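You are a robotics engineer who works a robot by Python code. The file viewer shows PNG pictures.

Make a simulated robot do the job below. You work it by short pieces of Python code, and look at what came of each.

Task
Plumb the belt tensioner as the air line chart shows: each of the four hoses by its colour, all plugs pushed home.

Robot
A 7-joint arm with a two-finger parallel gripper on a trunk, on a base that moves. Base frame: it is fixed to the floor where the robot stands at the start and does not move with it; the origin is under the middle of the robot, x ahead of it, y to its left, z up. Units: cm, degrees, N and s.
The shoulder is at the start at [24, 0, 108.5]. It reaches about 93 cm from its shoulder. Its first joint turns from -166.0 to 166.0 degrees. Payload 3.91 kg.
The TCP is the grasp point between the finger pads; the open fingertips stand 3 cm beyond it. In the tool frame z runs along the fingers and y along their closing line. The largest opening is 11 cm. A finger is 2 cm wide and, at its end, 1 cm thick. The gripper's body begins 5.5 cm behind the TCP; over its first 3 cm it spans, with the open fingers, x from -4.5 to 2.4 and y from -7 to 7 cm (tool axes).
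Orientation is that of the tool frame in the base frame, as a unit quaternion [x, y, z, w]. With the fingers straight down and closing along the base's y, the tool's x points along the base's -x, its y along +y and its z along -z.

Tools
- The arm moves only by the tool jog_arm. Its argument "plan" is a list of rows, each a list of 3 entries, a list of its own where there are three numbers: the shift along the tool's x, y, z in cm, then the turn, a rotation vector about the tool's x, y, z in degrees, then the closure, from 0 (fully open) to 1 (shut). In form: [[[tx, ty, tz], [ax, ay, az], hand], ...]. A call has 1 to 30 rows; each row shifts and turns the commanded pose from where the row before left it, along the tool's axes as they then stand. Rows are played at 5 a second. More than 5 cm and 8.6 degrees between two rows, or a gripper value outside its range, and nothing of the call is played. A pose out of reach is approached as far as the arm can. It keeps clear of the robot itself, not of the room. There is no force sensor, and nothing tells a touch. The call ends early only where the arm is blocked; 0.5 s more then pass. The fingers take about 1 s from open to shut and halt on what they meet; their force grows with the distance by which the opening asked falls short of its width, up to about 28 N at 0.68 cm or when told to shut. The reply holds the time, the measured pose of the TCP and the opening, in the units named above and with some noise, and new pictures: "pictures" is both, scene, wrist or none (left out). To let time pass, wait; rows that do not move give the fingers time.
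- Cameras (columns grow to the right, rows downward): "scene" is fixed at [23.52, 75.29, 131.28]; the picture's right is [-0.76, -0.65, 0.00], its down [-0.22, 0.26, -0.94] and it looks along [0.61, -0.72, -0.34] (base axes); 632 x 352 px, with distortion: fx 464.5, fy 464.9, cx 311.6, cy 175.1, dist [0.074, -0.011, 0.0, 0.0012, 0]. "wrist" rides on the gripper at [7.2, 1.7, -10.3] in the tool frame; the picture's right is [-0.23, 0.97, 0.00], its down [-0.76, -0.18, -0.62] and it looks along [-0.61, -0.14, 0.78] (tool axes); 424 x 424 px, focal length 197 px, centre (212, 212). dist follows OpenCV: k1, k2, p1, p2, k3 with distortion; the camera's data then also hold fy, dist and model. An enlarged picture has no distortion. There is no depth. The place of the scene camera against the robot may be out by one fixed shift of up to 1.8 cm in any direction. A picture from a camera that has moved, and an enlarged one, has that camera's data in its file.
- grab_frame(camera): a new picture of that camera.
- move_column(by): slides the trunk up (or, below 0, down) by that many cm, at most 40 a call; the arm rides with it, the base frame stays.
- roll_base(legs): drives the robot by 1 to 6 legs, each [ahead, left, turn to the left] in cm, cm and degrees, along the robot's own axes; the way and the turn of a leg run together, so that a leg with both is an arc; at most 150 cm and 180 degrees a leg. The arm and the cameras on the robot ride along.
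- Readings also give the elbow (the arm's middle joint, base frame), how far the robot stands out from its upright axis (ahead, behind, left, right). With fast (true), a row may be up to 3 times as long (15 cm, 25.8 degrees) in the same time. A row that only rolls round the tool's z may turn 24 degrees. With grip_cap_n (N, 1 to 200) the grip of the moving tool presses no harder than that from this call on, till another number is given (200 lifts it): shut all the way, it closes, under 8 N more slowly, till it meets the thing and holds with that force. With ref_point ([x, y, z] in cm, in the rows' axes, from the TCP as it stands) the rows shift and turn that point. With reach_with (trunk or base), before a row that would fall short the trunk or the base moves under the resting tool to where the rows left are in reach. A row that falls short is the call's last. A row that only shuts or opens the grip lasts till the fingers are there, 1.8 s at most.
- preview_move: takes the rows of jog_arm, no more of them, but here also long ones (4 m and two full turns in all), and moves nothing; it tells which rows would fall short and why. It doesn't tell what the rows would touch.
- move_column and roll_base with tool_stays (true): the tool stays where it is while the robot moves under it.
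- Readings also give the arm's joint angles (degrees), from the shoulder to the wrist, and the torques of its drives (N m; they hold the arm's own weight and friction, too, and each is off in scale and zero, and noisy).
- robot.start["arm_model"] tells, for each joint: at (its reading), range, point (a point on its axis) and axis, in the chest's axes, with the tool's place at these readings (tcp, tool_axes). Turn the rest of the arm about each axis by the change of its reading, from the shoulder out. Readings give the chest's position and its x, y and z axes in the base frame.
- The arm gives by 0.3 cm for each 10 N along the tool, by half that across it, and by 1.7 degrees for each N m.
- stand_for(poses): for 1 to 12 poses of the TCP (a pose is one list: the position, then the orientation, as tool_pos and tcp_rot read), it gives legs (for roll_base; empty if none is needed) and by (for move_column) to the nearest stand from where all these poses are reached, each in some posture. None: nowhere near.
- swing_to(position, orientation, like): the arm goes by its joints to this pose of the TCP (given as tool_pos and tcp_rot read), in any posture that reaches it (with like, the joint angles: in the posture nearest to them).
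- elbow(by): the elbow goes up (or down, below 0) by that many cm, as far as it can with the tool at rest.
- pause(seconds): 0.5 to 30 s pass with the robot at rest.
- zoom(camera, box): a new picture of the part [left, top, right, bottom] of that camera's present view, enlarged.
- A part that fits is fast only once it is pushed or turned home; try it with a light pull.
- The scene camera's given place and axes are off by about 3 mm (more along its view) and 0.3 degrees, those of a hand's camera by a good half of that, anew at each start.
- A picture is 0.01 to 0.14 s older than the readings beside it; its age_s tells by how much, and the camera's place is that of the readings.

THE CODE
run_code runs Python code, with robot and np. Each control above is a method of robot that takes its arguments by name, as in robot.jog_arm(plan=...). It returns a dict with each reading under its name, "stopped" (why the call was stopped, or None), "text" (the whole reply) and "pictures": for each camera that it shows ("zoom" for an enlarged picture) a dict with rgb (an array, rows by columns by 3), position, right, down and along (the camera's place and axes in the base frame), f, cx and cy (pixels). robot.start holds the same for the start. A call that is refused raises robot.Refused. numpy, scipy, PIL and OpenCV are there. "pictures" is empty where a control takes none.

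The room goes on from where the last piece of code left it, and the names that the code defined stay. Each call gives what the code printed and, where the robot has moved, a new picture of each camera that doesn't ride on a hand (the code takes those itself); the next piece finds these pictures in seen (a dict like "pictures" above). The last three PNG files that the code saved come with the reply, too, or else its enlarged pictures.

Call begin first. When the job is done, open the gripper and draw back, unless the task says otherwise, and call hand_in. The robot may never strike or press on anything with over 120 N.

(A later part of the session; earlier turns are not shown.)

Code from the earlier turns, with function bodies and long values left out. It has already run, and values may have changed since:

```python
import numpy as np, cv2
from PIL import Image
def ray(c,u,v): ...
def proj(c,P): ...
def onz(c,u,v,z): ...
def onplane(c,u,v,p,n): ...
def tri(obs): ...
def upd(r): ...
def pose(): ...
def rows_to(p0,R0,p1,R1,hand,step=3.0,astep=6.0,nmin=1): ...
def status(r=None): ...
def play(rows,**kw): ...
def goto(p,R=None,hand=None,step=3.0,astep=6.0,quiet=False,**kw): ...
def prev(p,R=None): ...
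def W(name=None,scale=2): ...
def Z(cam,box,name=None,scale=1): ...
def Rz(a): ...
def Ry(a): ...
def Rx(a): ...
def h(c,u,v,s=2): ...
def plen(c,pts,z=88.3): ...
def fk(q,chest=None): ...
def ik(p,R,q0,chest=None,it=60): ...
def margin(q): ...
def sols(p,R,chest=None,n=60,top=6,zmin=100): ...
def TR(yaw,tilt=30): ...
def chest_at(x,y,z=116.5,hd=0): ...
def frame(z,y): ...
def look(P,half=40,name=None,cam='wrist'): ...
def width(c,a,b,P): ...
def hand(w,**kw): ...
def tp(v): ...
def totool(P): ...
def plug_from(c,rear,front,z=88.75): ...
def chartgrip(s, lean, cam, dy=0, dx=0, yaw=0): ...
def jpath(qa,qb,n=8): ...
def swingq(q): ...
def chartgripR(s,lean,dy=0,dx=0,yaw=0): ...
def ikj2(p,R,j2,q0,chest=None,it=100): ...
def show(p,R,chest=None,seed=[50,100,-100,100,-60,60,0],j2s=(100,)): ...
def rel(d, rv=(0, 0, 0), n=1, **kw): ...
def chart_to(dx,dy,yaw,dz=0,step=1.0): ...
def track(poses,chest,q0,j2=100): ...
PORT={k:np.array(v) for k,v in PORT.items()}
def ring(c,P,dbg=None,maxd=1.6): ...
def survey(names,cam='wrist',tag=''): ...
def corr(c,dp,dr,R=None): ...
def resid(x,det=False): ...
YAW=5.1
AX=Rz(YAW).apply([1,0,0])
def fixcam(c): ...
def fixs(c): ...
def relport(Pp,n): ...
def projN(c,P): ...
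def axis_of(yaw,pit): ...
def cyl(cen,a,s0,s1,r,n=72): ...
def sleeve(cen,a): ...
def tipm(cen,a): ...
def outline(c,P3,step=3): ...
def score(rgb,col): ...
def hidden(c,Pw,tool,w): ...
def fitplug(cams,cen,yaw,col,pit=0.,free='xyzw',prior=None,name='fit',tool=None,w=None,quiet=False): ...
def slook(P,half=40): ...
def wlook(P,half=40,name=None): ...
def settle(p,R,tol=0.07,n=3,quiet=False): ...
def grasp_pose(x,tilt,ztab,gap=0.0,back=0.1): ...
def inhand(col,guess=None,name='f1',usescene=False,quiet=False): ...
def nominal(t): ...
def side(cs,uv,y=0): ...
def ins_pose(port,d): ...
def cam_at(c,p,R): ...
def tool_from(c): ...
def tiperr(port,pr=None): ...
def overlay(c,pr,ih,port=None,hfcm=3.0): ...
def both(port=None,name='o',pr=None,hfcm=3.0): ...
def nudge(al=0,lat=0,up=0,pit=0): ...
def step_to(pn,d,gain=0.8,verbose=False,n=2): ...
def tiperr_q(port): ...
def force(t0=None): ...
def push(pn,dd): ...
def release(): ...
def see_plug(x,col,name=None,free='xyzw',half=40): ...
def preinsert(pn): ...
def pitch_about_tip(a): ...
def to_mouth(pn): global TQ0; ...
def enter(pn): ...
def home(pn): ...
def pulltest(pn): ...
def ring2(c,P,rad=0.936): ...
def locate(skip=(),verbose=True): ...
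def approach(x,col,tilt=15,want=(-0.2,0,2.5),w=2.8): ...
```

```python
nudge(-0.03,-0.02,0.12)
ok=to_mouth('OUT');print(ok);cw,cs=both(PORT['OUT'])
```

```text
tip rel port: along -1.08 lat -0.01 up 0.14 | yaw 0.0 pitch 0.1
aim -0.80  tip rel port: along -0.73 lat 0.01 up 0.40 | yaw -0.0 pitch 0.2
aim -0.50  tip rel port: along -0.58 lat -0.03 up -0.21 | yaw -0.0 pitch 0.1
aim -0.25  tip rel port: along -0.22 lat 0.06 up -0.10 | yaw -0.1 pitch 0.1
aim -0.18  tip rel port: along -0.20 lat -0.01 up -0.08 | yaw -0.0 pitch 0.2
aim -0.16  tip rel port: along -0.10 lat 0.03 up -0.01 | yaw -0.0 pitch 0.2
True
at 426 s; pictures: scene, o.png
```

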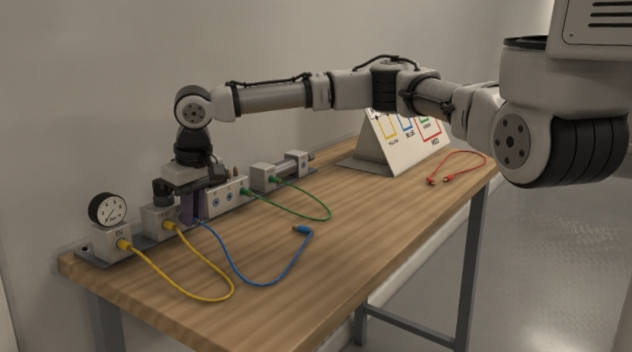

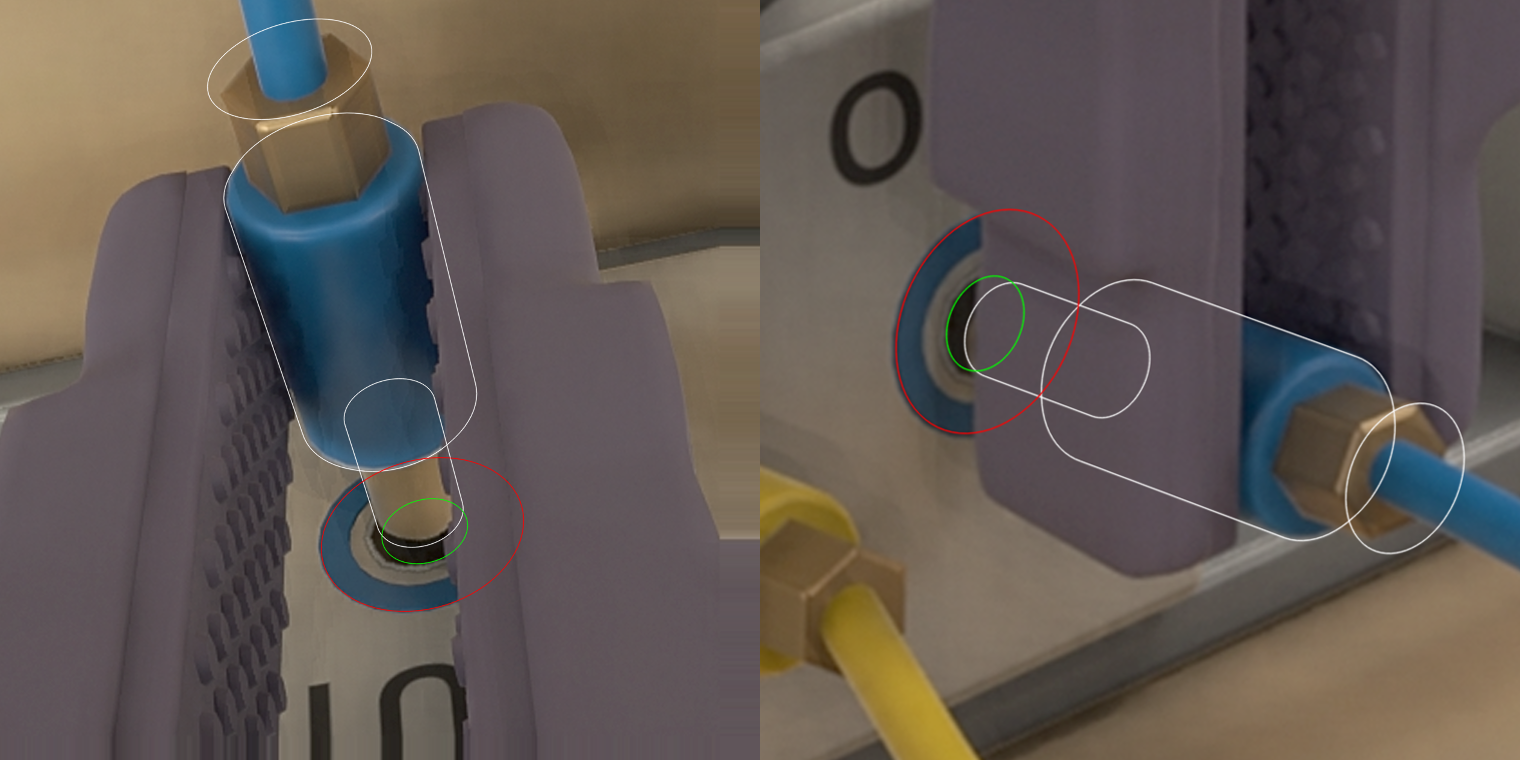

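```python
nudge(0,0,-0.04)
if enter('OUT'):
    e1,F=home('OUT');both(PORT['OUT'],'o0')
    e2,F=pulltest('OUT')
both(PORT['OUT']);
```

```text
aim 0.10  tip rel port: along 0.02 lat 0.02 up 0.07 | yaw 0.0 pitch -0.0
    F [-0.02  0.    0.14]
aim 0.40  tip rel port: along 0.32 lat 0.01 up 0.03 | yaw 0.0 pitch 0.1
    F [ 2.31  0.33 -0.09]
aim 0.70  tip rel port: along 0.67 lat 0.00 up 0.01 | yaw 0.0 pitch -0.1
    F [ 3.49 -0.73 -0.98]
cmd +0.30  tip rel port: along 0.82 lat -0.00 up 0.01 | yaw -0.0 pitch -0.2
    F [ 6.7   0.02 -1.5 ]
cmd +0.30  tip rel port: along 0.95 lat -0.01 up 0.01 | yaw -0.0 pitch -0.7
    F [12.53  1.02  0.53]
cmd +0.30  tip rel port: along 1.35 lat 0.04 up 0.04 | yaw 0.0 pitch -0.7
    F [11.58  0.79  0.79]
cmd +0.20  tip rel port: along 1.38 lat 0.04 up 0.03 | yaw -0.0 pitch -0.7
    F [13.46  1.88  0.68]
cmd +0.20  tip rel port: along 1.39 lat 0.02 up 0.01 | yaw -0.0 pitch -0.9
    F [20.47  3.05  0.42]
cmd -0.30  tip rel port: along 1.38 lat 0.03 up 0.02 | yaw -0.0 pitch -0.5
    F [10.45  1.71  0.72]
cmd -0.30  tip rel port: along 1.38 lat 0.04 up 0.02 | yaw 0.0 pitch -0.2
    F [ 3.1  -1.34  0.4 ]
cmd -0.20  tip rel port: along 1.38 lat 0.02 up 0.02 | yaw 0.1 pitch 0.3
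    F [-1.97 -2.05  1.09]
cmd -0.20  tip rel port: along 1.39 lat 0.02 up 0.03 | yaw 0.0 pitch 0.6
    F [-5.66 -2.1   1.09]
at 440 s; pictures: scene, o0.png, o.png
```

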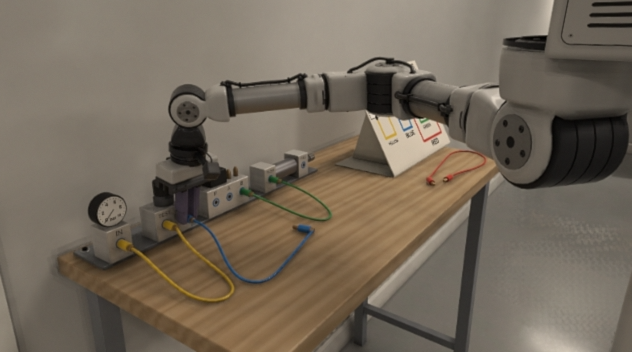

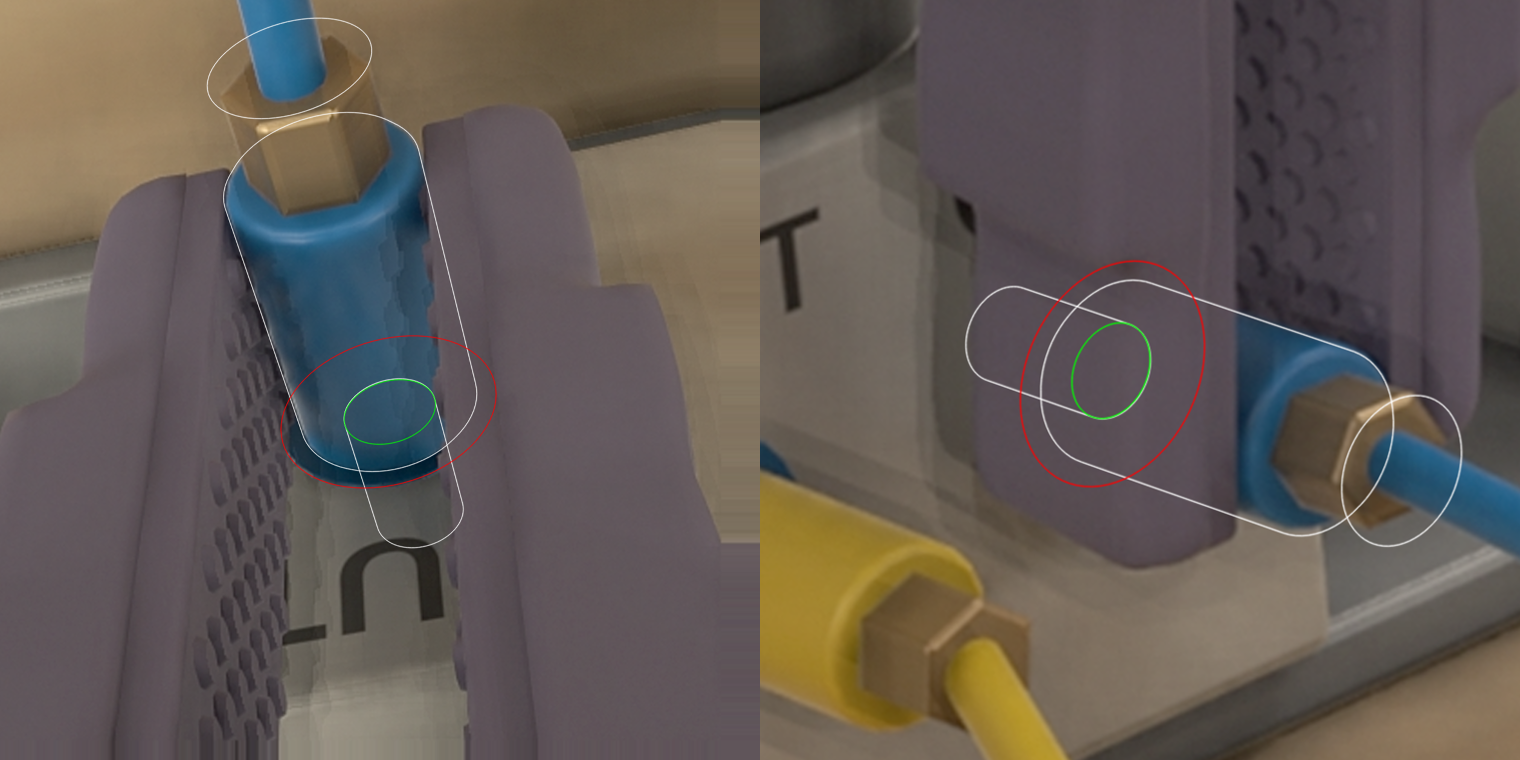

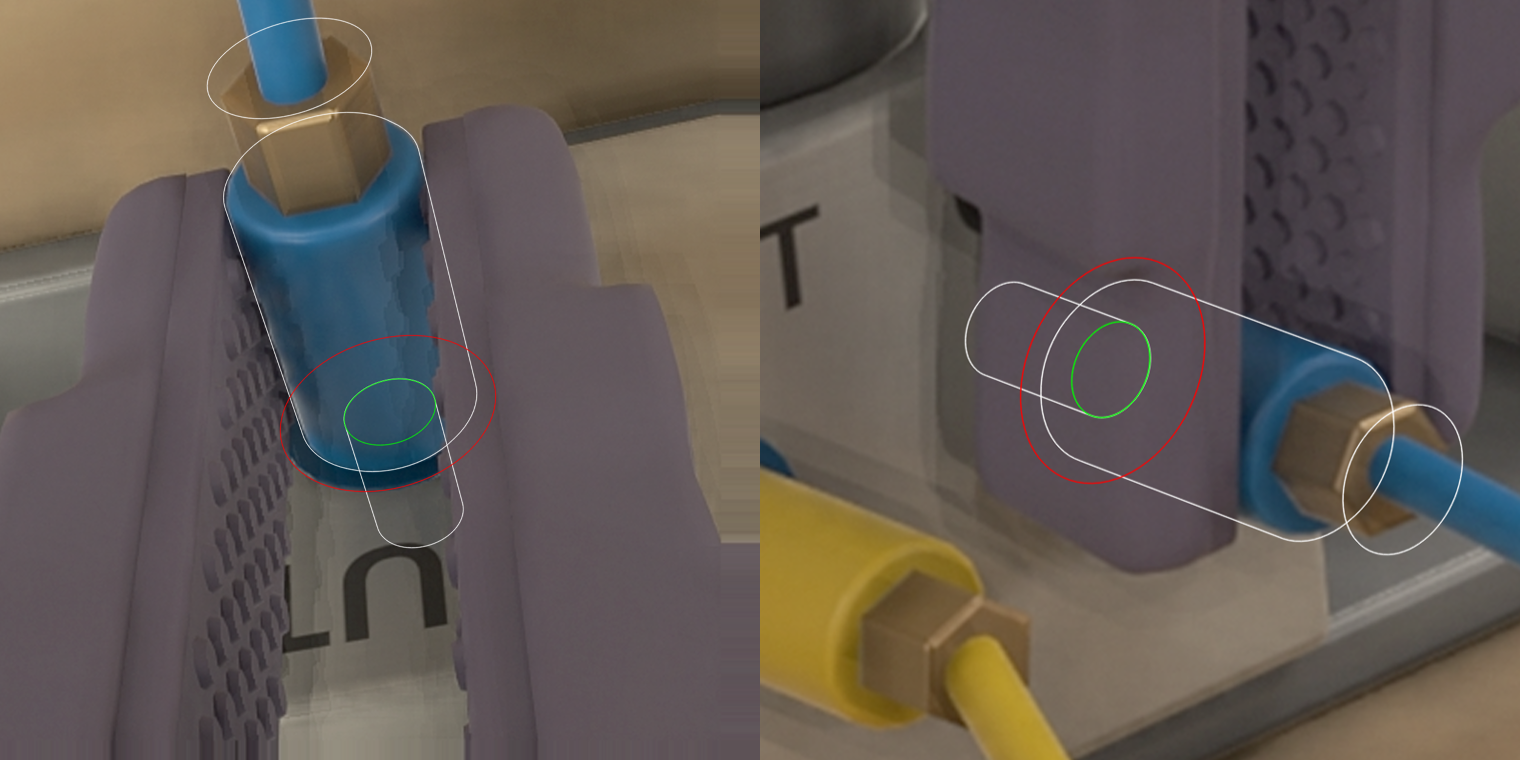

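```python
import inspect
status()
```

```text
t 440.1 pos [96.02, 26.91, 94.48] q [-0.044, 0.996, 0.003, 0.077] open 1.38 J [34.6, 90.8, -94.1, 85.4, 84.6, -79.8, 47.0] elb [67.47, 0.74, 117.34] stopped None
at 440 s; pictures: none, as the robot has not moved
```

```python
rel(0.18*AX); release(); PLUGGED=['PUSH','IN','B','TEST','OUT']
r=goto(np.array([84,16,106.]),TR(20,12))
c=W('w')
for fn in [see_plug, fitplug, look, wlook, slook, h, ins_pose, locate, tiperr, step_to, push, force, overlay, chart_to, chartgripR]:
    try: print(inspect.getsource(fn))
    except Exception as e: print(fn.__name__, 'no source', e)
```

```text
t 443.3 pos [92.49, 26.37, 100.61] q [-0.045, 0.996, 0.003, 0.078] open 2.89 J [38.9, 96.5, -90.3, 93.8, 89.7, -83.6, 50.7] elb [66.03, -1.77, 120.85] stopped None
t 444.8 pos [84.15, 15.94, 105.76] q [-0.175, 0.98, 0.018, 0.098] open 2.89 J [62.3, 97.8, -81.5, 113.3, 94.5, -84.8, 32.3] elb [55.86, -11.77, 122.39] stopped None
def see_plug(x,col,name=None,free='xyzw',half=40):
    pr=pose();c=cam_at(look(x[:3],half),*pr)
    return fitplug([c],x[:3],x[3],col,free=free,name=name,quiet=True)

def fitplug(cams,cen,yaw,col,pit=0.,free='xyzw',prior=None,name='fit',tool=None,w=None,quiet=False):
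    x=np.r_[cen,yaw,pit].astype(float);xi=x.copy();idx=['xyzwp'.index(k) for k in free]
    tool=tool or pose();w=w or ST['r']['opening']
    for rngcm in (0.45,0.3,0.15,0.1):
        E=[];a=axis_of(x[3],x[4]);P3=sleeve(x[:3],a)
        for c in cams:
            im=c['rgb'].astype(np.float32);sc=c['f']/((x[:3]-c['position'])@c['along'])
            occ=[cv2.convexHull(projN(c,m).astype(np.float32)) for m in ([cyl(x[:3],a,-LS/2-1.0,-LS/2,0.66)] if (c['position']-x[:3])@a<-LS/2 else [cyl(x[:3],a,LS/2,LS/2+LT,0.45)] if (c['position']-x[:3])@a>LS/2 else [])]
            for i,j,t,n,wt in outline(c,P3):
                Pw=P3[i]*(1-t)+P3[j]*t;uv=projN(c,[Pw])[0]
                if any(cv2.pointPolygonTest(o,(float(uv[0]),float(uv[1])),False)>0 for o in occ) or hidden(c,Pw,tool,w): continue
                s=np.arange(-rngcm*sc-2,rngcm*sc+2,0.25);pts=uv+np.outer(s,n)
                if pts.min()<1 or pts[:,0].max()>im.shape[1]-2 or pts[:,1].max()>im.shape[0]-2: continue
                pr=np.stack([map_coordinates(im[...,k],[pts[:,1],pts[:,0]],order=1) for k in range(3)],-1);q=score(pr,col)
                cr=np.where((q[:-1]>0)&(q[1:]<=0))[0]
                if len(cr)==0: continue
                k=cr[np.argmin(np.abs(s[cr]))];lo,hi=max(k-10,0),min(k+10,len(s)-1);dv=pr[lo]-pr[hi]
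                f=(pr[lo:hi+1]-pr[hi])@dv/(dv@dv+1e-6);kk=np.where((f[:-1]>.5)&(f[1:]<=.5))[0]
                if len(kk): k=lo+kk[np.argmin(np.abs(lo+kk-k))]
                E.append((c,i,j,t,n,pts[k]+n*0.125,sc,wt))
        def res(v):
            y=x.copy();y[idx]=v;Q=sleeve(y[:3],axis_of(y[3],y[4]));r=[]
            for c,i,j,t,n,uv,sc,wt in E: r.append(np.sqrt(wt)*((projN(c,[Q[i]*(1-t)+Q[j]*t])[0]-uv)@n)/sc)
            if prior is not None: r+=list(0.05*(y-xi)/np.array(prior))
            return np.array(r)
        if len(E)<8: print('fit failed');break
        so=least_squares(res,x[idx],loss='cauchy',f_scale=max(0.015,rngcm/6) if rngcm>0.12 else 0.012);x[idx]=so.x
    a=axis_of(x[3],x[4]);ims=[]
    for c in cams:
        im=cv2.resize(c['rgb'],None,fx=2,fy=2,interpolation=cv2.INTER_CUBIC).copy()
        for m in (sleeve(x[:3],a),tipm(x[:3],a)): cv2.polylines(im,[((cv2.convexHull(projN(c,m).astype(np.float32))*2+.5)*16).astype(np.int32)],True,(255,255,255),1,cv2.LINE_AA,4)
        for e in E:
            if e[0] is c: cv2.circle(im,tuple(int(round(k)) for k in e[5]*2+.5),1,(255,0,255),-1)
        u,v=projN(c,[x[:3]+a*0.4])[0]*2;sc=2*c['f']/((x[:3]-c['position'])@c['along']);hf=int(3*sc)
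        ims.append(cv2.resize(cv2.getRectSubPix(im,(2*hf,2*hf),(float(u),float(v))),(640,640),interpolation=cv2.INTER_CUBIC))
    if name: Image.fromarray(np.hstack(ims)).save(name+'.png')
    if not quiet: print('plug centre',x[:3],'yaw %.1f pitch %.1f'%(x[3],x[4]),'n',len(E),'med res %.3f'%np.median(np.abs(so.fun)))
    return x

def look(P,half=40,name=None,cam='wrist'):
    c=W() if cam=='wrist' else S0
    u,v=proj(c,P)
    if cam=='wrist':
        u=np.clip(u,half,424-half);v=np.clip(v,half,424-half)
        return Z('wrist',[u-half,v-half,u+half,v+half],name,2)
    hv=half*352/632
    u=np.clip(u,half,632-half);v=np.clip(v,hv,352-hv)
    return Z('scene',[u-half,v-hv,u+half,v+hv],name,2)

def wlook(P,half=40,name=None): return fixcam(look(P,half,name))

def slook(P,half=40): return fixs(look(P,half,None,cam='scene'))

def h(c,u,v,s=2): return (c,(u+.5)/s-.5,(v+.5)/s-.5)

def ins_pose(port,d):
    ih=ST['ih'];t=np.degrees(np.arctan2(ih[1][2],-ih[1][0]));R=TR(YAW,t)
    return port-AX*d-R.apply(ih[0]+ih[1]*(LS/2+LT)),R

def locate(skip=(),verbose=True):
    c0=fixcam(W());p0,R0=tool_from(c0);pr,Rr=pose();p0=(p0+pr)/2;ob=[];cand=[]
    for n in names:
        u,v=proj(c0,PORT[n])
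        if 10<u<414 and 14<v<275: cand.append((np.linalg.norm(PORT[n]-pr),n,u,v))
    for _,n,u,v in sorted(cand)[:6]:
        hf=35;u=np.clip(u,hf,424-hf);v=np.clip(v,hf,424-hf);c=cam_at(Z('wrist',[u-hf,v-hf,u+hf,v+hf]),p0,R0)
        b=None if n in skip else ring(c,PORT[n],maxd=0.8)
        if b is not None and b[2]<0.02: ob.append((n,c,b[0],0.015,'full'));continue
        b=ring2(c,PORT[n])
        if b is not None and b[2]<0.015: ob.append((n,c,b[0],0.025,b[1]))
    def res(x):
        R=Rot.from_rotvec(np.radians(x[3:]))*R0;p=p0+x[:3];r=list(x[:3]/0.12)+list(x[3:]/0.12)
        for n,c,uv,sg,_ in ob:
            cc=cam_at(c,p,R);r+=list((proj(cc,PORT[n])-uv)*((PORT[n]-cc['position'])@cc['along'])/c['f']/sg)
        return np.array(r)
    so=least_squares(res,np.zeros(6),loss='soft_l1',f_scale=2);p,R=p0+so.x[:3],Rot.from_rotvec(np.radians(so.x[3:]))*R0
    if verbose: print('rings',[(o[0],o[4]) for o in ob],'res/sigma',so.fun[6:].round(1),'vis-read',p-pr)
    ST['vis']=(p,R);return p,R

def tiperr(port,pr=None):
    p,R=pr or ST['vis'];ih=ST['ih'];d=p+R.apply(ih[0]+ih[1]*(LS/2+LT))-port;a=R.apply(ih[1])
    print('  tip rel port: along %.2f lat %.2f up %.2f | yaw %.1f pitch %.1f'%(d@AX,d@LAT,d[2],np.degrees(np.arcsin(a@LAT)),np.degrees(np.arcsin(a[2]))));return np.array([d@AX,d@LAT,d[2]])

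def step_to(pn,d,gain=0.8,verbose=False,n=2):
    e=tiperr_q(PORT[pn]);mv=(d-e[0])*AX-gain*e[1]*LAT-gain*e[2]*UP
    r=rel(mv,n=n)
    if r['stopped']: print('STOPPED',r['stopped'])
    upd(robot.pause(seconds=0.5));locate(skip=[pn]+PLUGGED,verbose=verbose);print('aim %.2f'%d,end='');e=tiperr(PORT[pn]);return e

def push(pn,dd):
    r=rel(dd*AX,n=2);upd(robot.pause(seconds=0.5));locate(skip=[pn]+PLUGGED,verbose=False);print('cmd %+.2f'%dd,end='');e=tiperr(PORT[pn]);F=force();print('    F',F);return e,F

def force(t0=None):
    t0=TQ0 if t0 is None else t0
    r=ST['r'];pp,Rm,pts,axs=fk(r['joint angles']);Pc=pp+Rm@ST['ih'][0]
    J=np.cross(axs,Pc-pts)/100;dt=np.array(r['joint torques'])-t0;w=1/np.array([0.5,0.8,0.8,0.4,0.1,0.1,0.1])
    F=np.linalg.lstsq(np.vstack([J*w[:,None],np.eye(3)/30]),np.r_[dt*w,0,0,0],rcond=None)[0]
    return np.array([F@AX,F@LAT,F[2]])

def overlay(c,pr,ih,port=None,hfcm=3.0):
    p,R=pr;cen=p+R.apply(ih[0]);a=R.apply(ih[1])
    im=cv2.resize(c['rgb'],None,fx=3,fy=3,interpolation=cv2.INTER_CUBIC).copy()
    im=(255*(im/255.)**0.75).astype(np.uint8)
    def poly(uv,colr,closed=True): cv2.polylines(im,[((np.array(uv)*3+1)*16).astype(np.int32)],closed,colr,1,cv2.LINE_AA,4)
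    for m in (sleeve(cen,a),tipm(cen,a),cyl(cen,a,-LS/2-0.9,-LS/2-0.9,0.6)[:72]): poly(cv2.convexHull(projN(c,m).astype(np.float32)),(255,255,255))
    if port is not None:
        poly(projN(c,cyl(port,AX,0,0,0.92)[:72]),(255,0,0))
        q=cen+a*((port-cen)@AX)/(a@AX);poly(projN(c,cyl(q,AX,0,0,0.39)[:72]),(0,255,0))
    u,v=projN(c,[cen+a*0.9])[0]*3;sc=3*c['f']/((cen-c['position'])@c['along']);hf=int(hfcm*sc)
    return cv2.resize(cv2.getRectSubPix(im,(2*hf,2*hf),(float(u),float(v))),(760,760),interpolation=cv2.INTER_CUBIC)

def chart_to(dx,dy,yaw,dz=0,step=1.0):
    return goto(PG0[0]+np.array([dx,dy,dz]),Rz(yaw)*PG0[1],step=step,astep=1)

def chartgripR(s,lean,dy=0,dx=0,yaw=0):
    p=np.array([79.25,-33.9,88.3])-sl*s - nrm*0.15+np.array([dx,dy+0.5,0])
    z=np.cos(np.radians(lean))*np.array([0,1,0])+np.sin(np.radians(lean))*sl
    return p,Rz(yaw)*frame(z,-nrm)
at 445 s; pictures: scene, w.png
```

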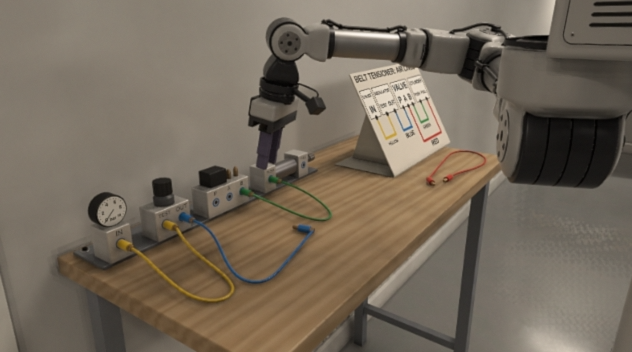

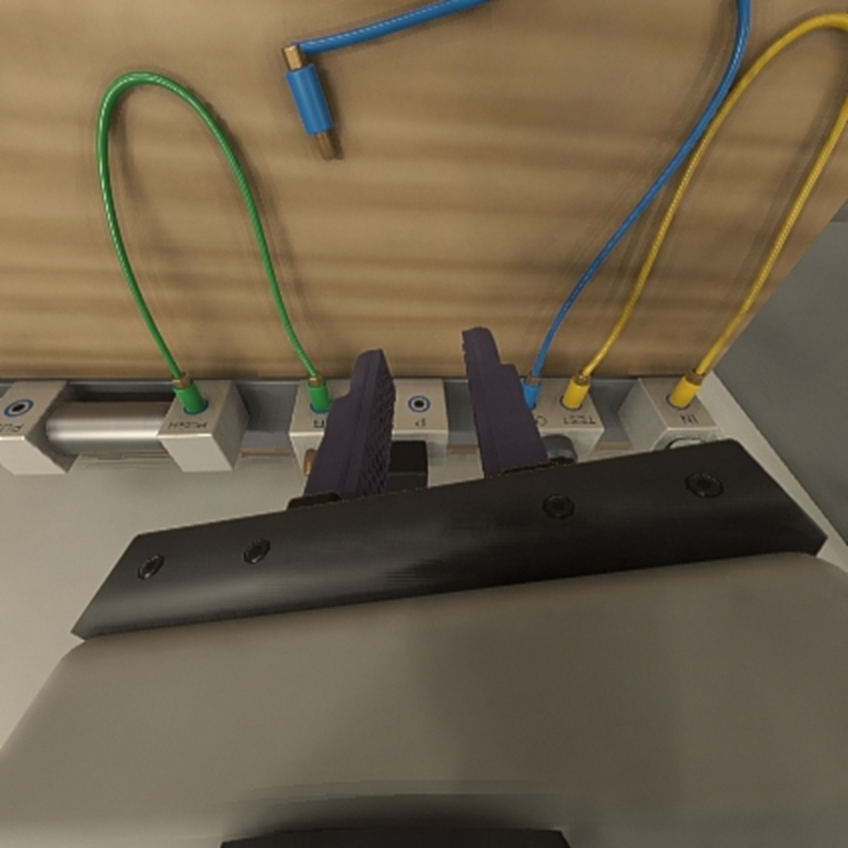

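```python
cen,yaw=plug_from(c,(299,70),(318,131))
x=np.r_[cen,yaw,0]
r=goto(x[:3]-TR(yaw,15).apply([-0.2,0,2.5])+[0,0,4],TR(yaw,15),step=2)
upd(robot.pause(seconds=0.5))
x=see_plug(x,'b','f1',free='xyw');print(x)
cs=slook(x[:3],30);Image.fromarray(cs['rgb']).resize((1264,704),Image.LANCZOS).save('s.png')
c=W('w')
```

```text
rear [79.18  9.91 88.75] front [81.54 10.63 88.75] len 2.47 yaw 17.0
t 446.6 pos [79.67, 10.32, 95.22] q [-0.145, 0.981, 0.02, 0.13] open 2.89 J [76.2, 90.0, -92.5, 124.4, 80.6, -75.2, 33.0] elb [48.39, -16.16, 116.38] stopped None
[80.12 10.32 88.75 19.29  0.  ]
at 447 s; pictures: scene, f1.png, s.png, w.png
```

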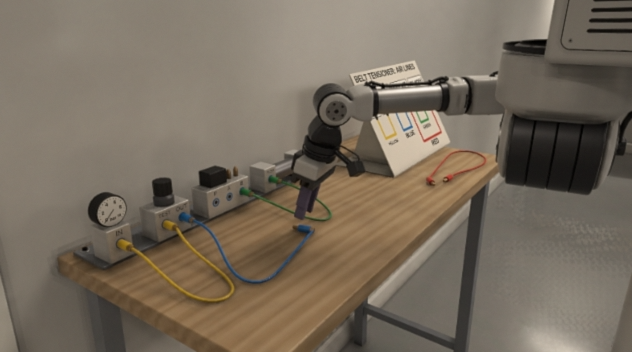

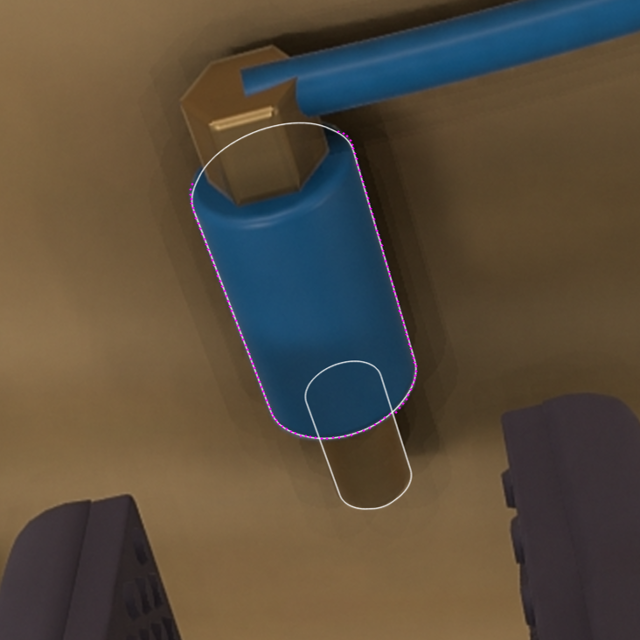

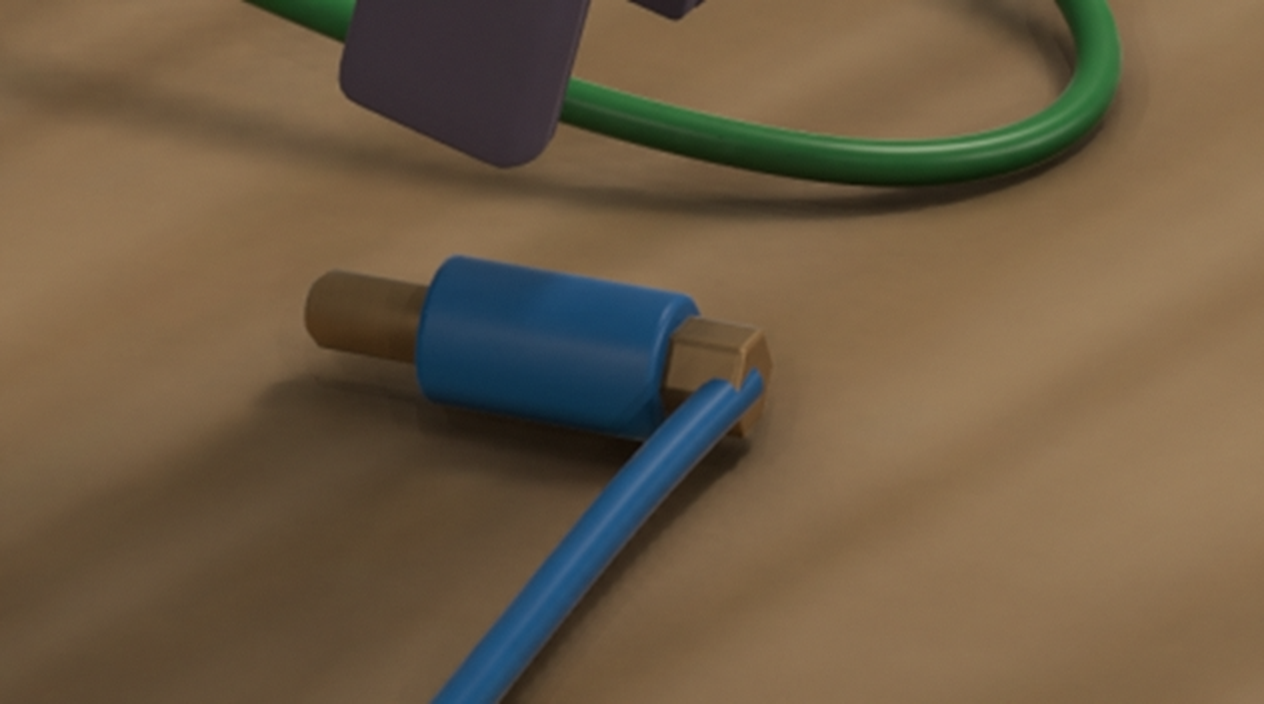

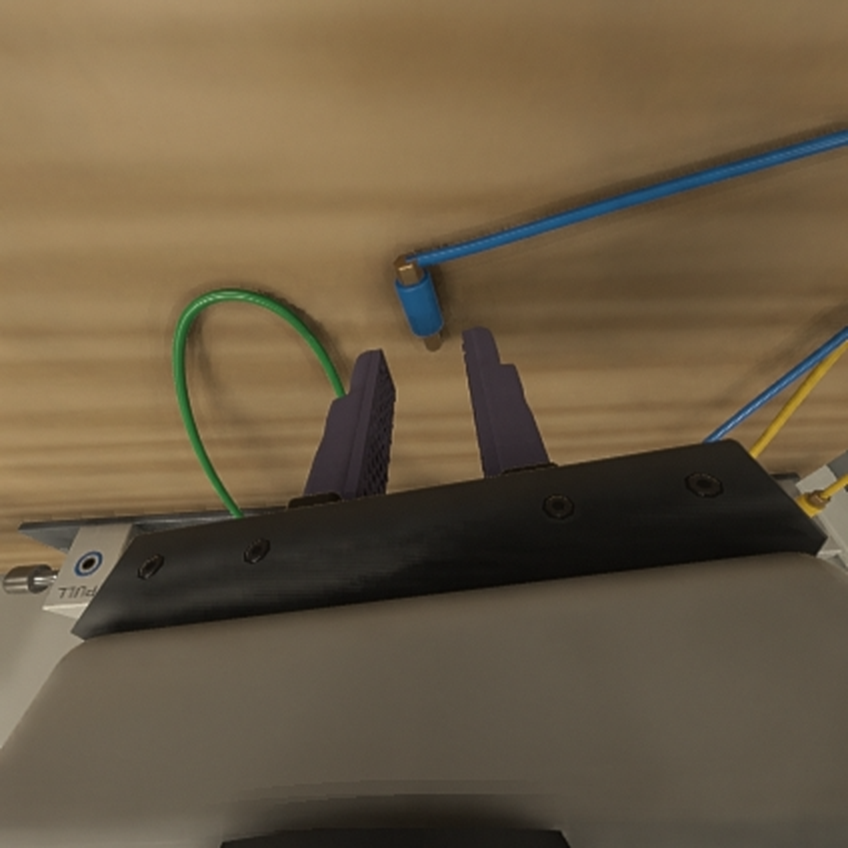

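```python
cw=cam_at(look(x[:3],40),*pose());cs=slook(x[:3],30)
x2=fitplug([cs],x[:3],x[3],'b',free='xzp',name='f2')
x3=fitplug([cw,cs],x[:3],x[3],'b',free='xyzwp',name='f3')
```

```text
plug centre [80.06 10.32 88.84] yaw 19.3 pitch 0.1 n 114 med res 0.006
plug centre [80.06 10.32 88.83] yaw 19.2 pitch -0.1 n 245 med res 0.004
at 447 s; pictures: f2.png, f3.png
```

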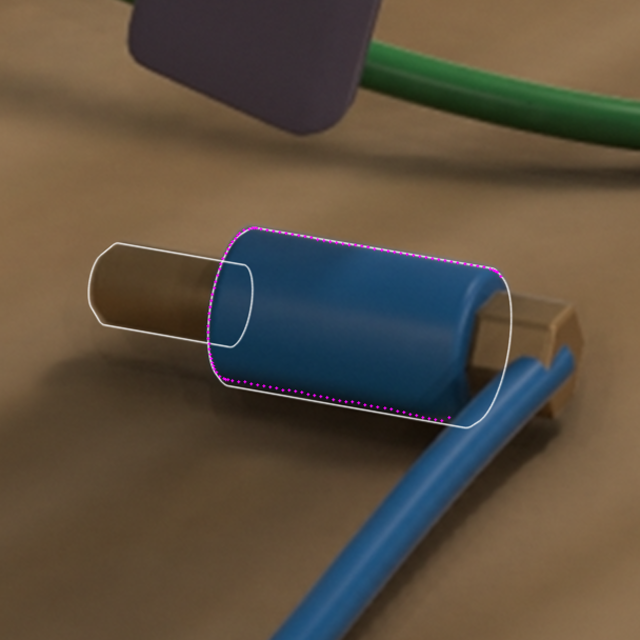

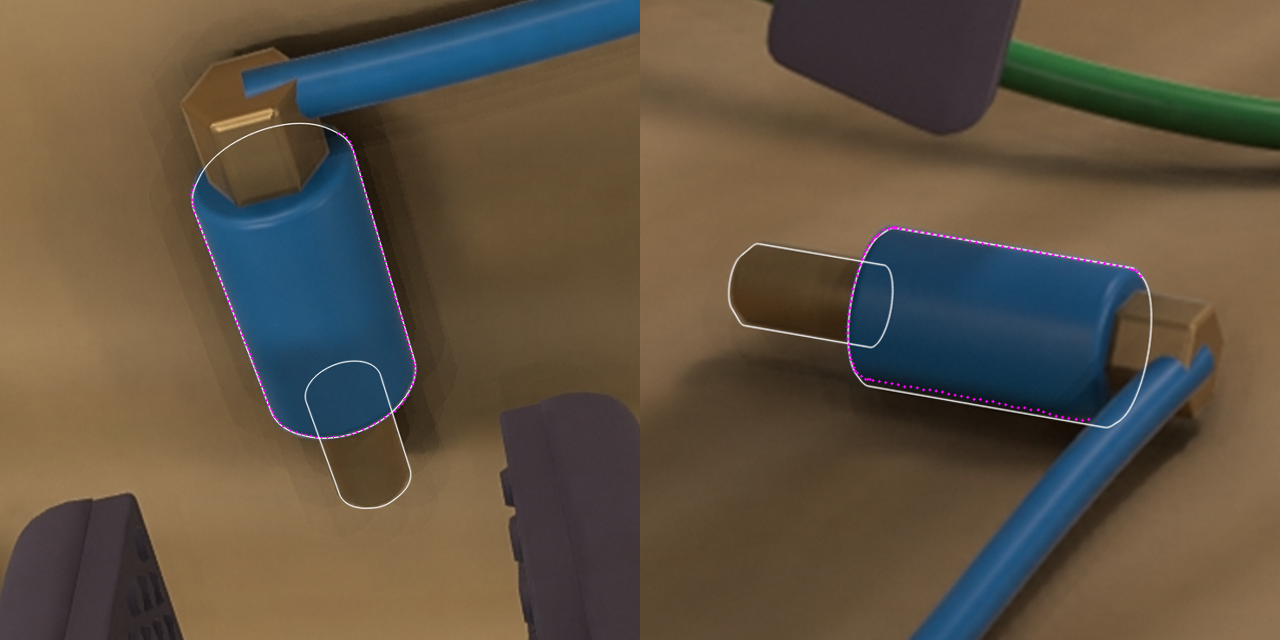

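```python
x=approach(x3,'b');c=W('w')
```

```text
plug [80.27 10.45 88.76 19.4 ] in tool [ 0.55 -0.03  5.68] to go [ 0.09  0.01 -3.27] dyaw 0.3
plug [80.17 10.44 88.76 19.98] in tool [ 0.11 -0.11  3.46] to go [-0.01 -0.12 -1.01] dyaw 0.8
plug [80.21 10.36 88.76 19.73] in tool [-0.25  0.1   2.7 ] to go [ 0.06  0.12 -0.18] dyaw -0.6
plug [80.15 10.43 88.76 19.82] in tool [-0.24  0.04  2.65] to go [ 0.06  0.07 -0.14] dyaw -0.6
plug [80.19 10.33 88.76 19.93] in tool [-0.1   0.02  2.48] to go [-0.1  -0.01 -0.01] dyaw -0.5
with free range [-0.43 -0.05  2.94]
expected in hand [-0.1   0.    2.48] tilt 15.1
t 454.3 pos [79.49, 10.07, 91.13] q [-0.175, 0.976, 0.02, 0.13] open 2.89 J [76.6, 86.6, -97.3, 123.8, 75.5, -72.7, 29.4] elb [47.78, -15.96, 113.92] stopped None
at 454 s; pictures: scene, f1.png, w.png
```

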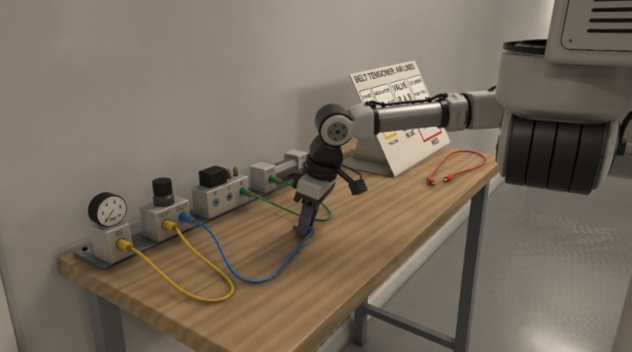

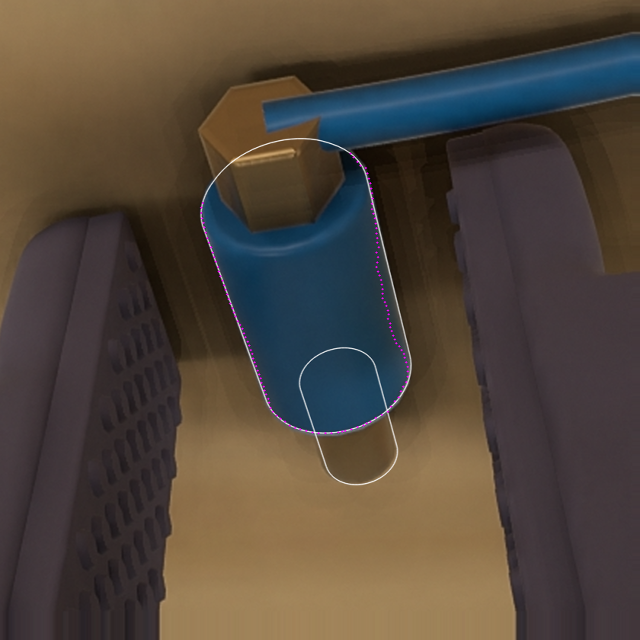

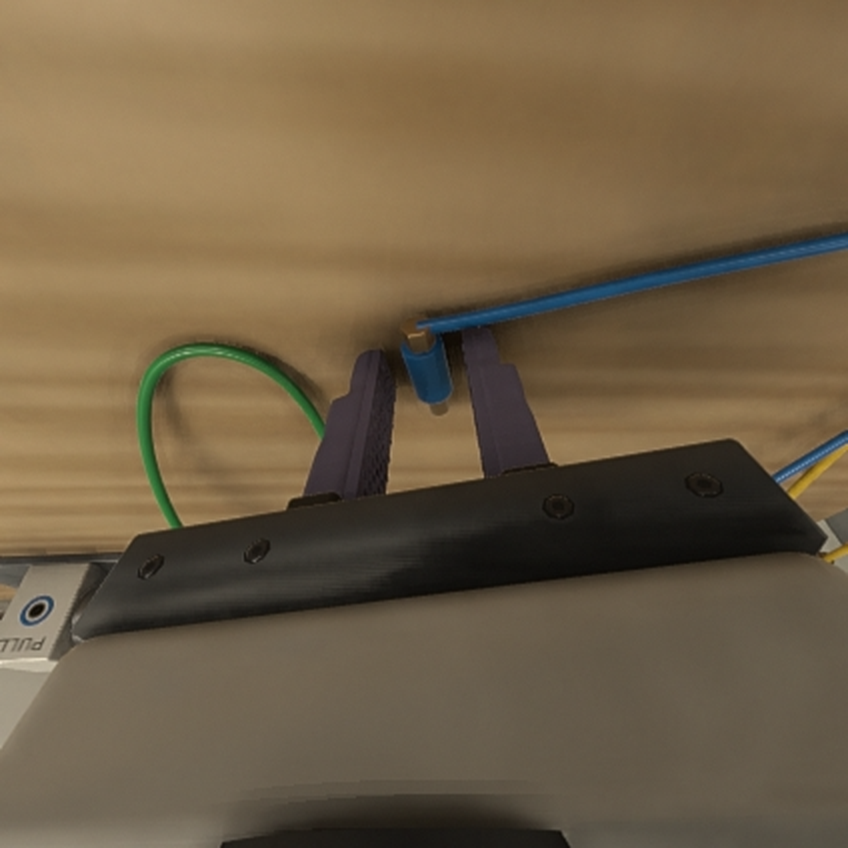

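```python
r=hand(0);status(r)
r=rel([0,0,6],n=4);upd(robot.pause(seconds=0.5));status()
both(None,'o',pr=pose());c=W('w')
```

```text
t 455.1 pos [79.49, 10.07, 91.12] q [-0.175, 0.976, 0.02, 0.13] open 1.36 J [76.6, 86.6, -97.3, 123.8, 75.5, -72.7, 29.4] elb [47.78, -15.96, 113.92] stopped None
t 456.8 pos [79.43, 10.21, 97.27] q [-0.175, 0.976, 0.02, 0.13] open 1.35 J [76.8, 90.7, -90.2, 124.7, 82.9, -76.3, 29.1] elb [48.07, -16.27, 117.22] stopped None
at 457 s; pictures: scene, o.png, w.png
```

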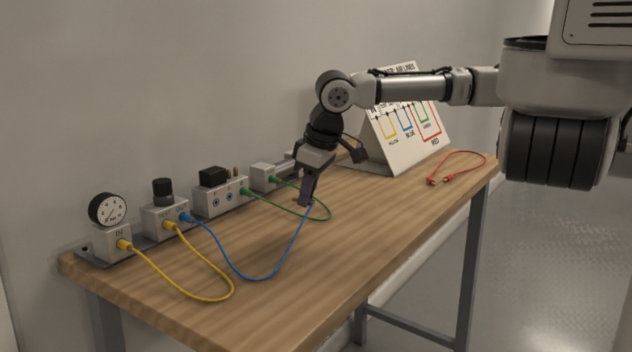

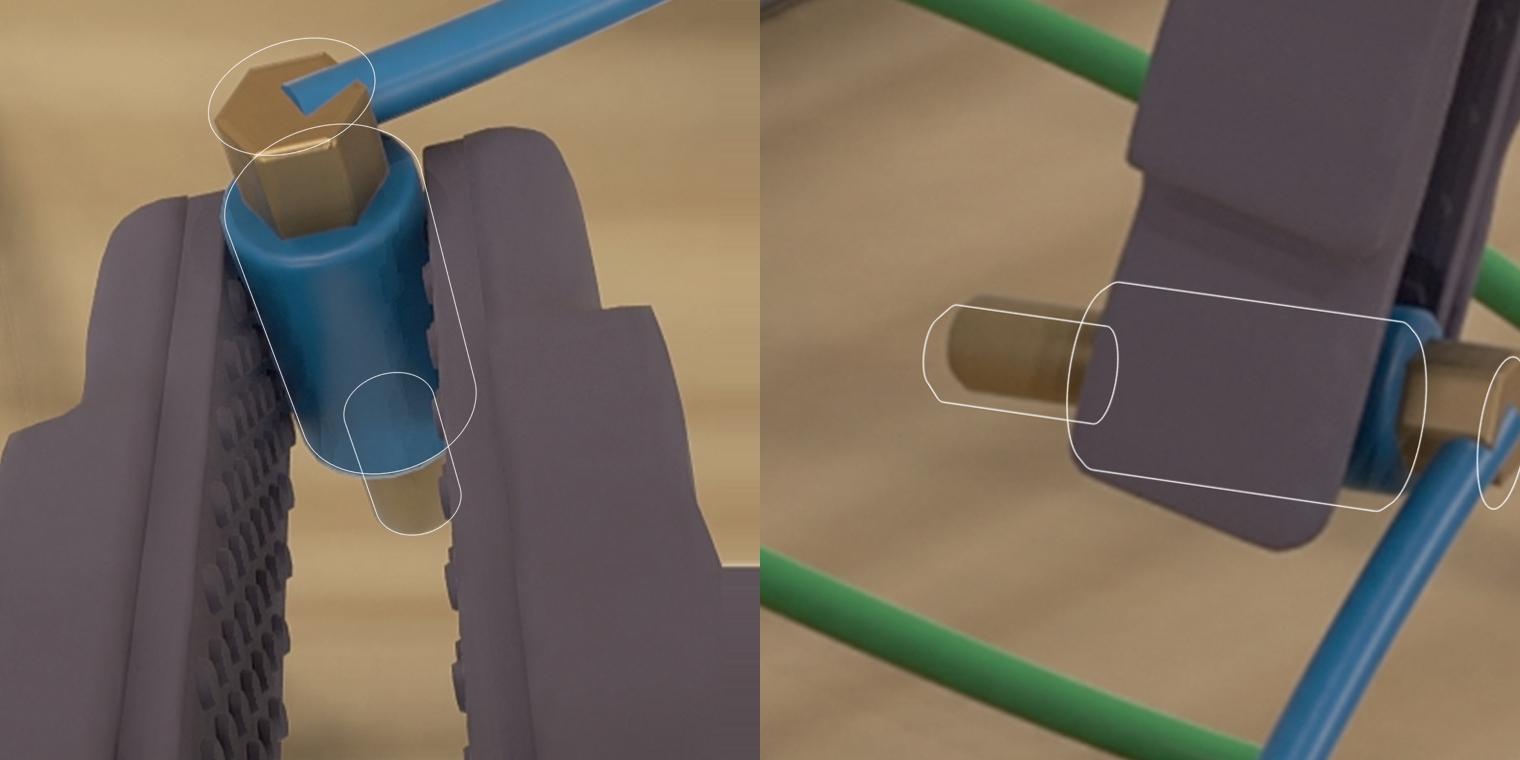

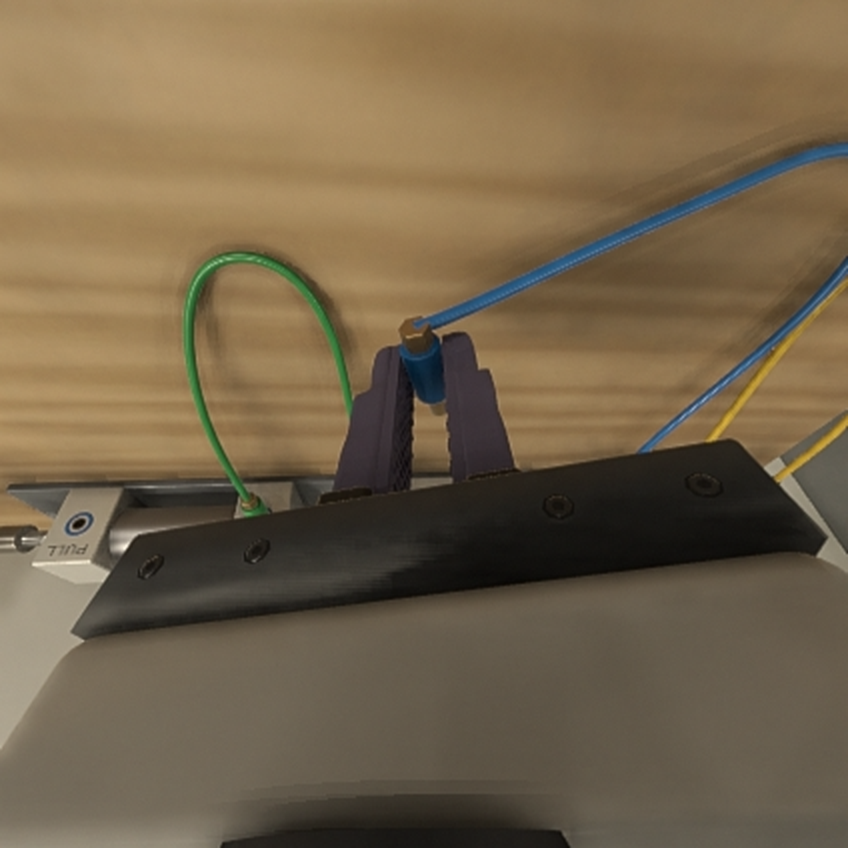

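```python
p,R=ins_pose(PORT['P'],6);r=goto(p+[0,0,2.5],R,step=2)
preinsert('P');c=W('w');status()
```

```text
t 459.2 pos [89.23, 16.88, 96.92] q [-0.045, 0.99, 0.011, 0.131] open 1.35 J [56.5, 90.4, -90.7, 107.9, 79.4, -78.5, 47.9] elb [59.2, -9.75, 117.39] stopped None
t 461.2 pos [93.59, 17.49, 94.36] q [-0.045, 0.99, 0.002, 0.132] open 1.35 J [50.5, 88.8, -92.9, 98.2, 77.4, -76.7, 44.6] elb [61.66, -7.42, 116.01] stopped None
rings [('P', 58), ('OUT', 75)] res/sigma [ 0.2 -0.3 -0.2  0.3] vis-read [ 0.04 -0.05 -0.03]
  tip rel port: along -1.55 lat -0.08 up -0.15 | yaw 0.1 pitch 0.1
aim -1.10  tip rel port: along -1.07 lat -0.04 up -0.02 | yaw 0.2 pitch 0.0
t 463.0 pos [94.07, 17.67, 94.5] q [-0.045, 0.99, 0.001, 0.132] open 1.35 J [49.9, 88.8, -92.7, 97.2, 77.6, -76.8, 44.2] elb [62.17, -7.05, 115.88] stopped None
at 463 s; pictures: scene, o.png, w.png
```

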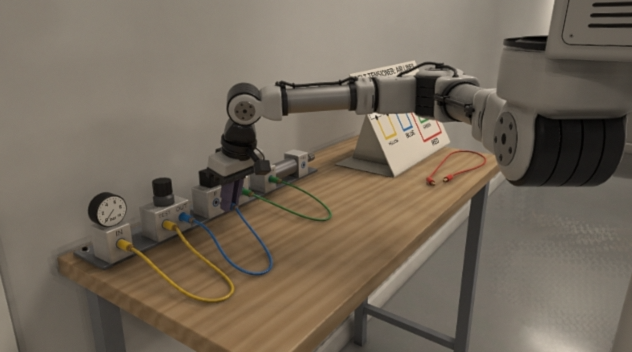

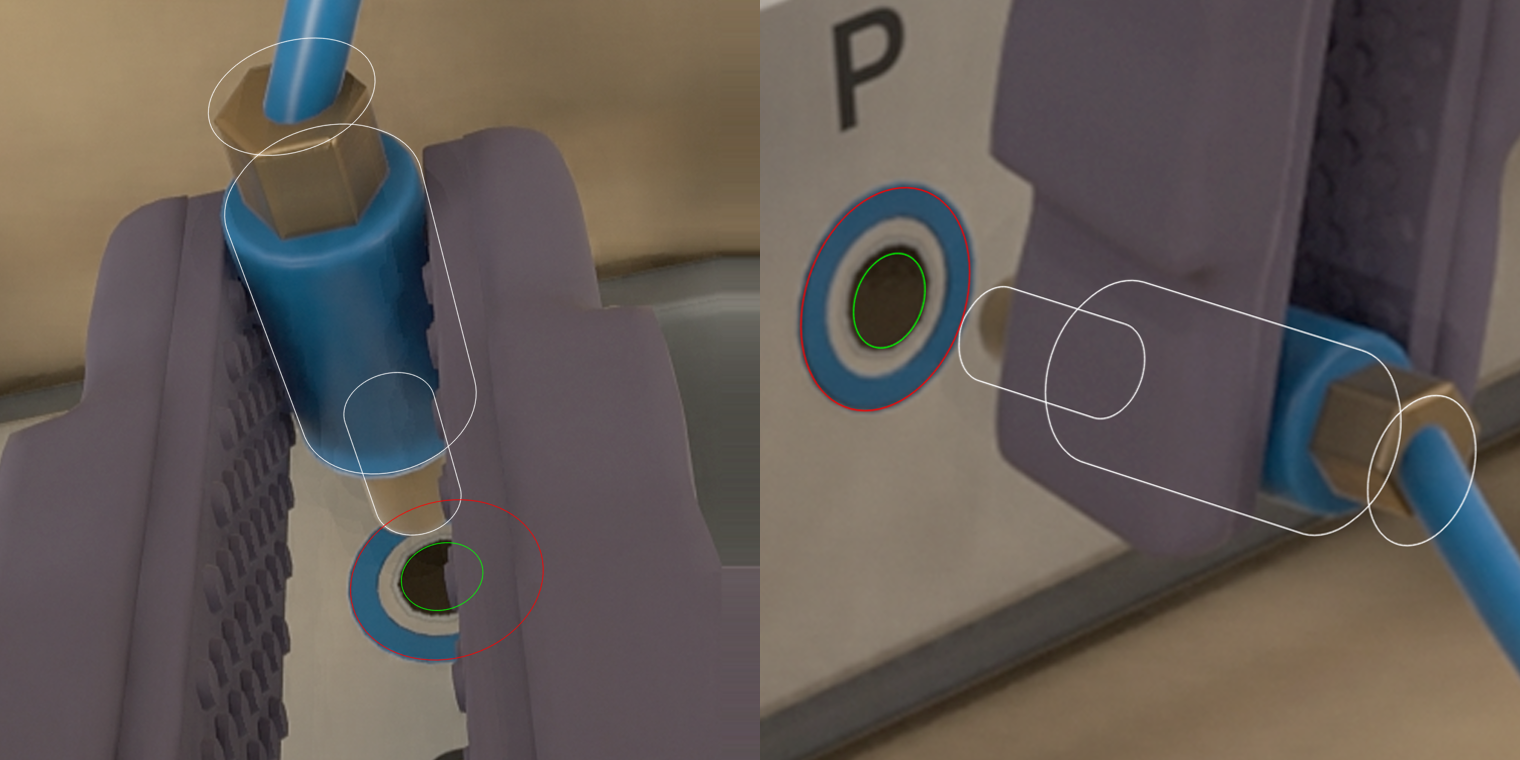

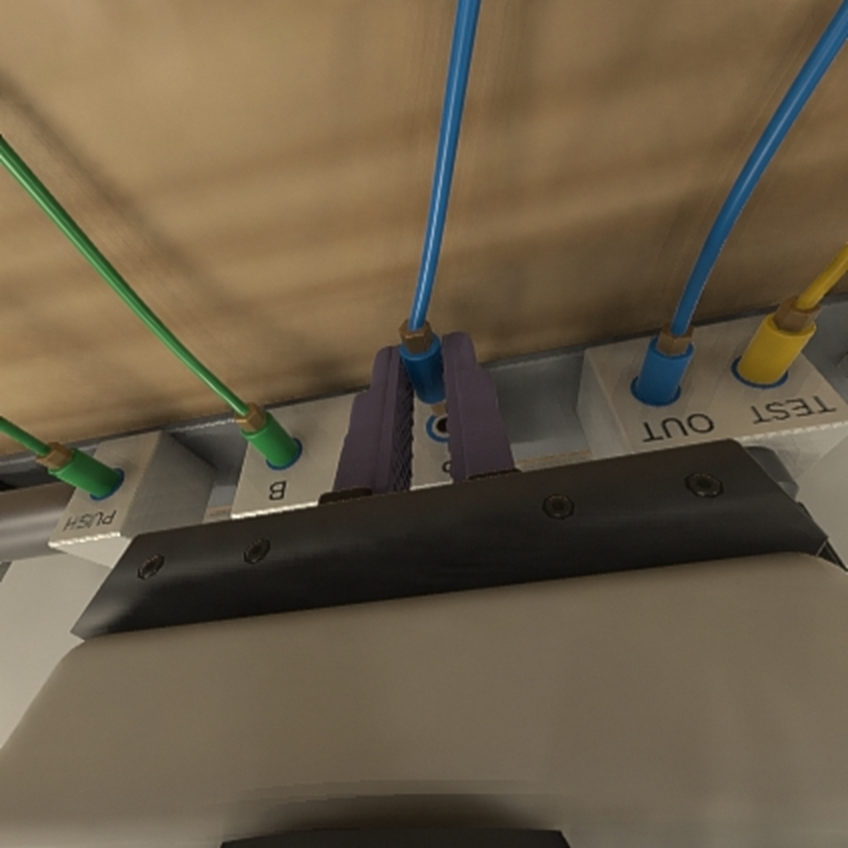

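```python
nudge(al=-0.13,up=0.12);step_to('P',-1.0);both(PORT['P']);
```

```text
aim -1.00  tip rel port: along -1.00 lat 0.10 up -0.05 | yaw 0.1 pitch 0.1
at 464 s; pictures: scene, o.png
```

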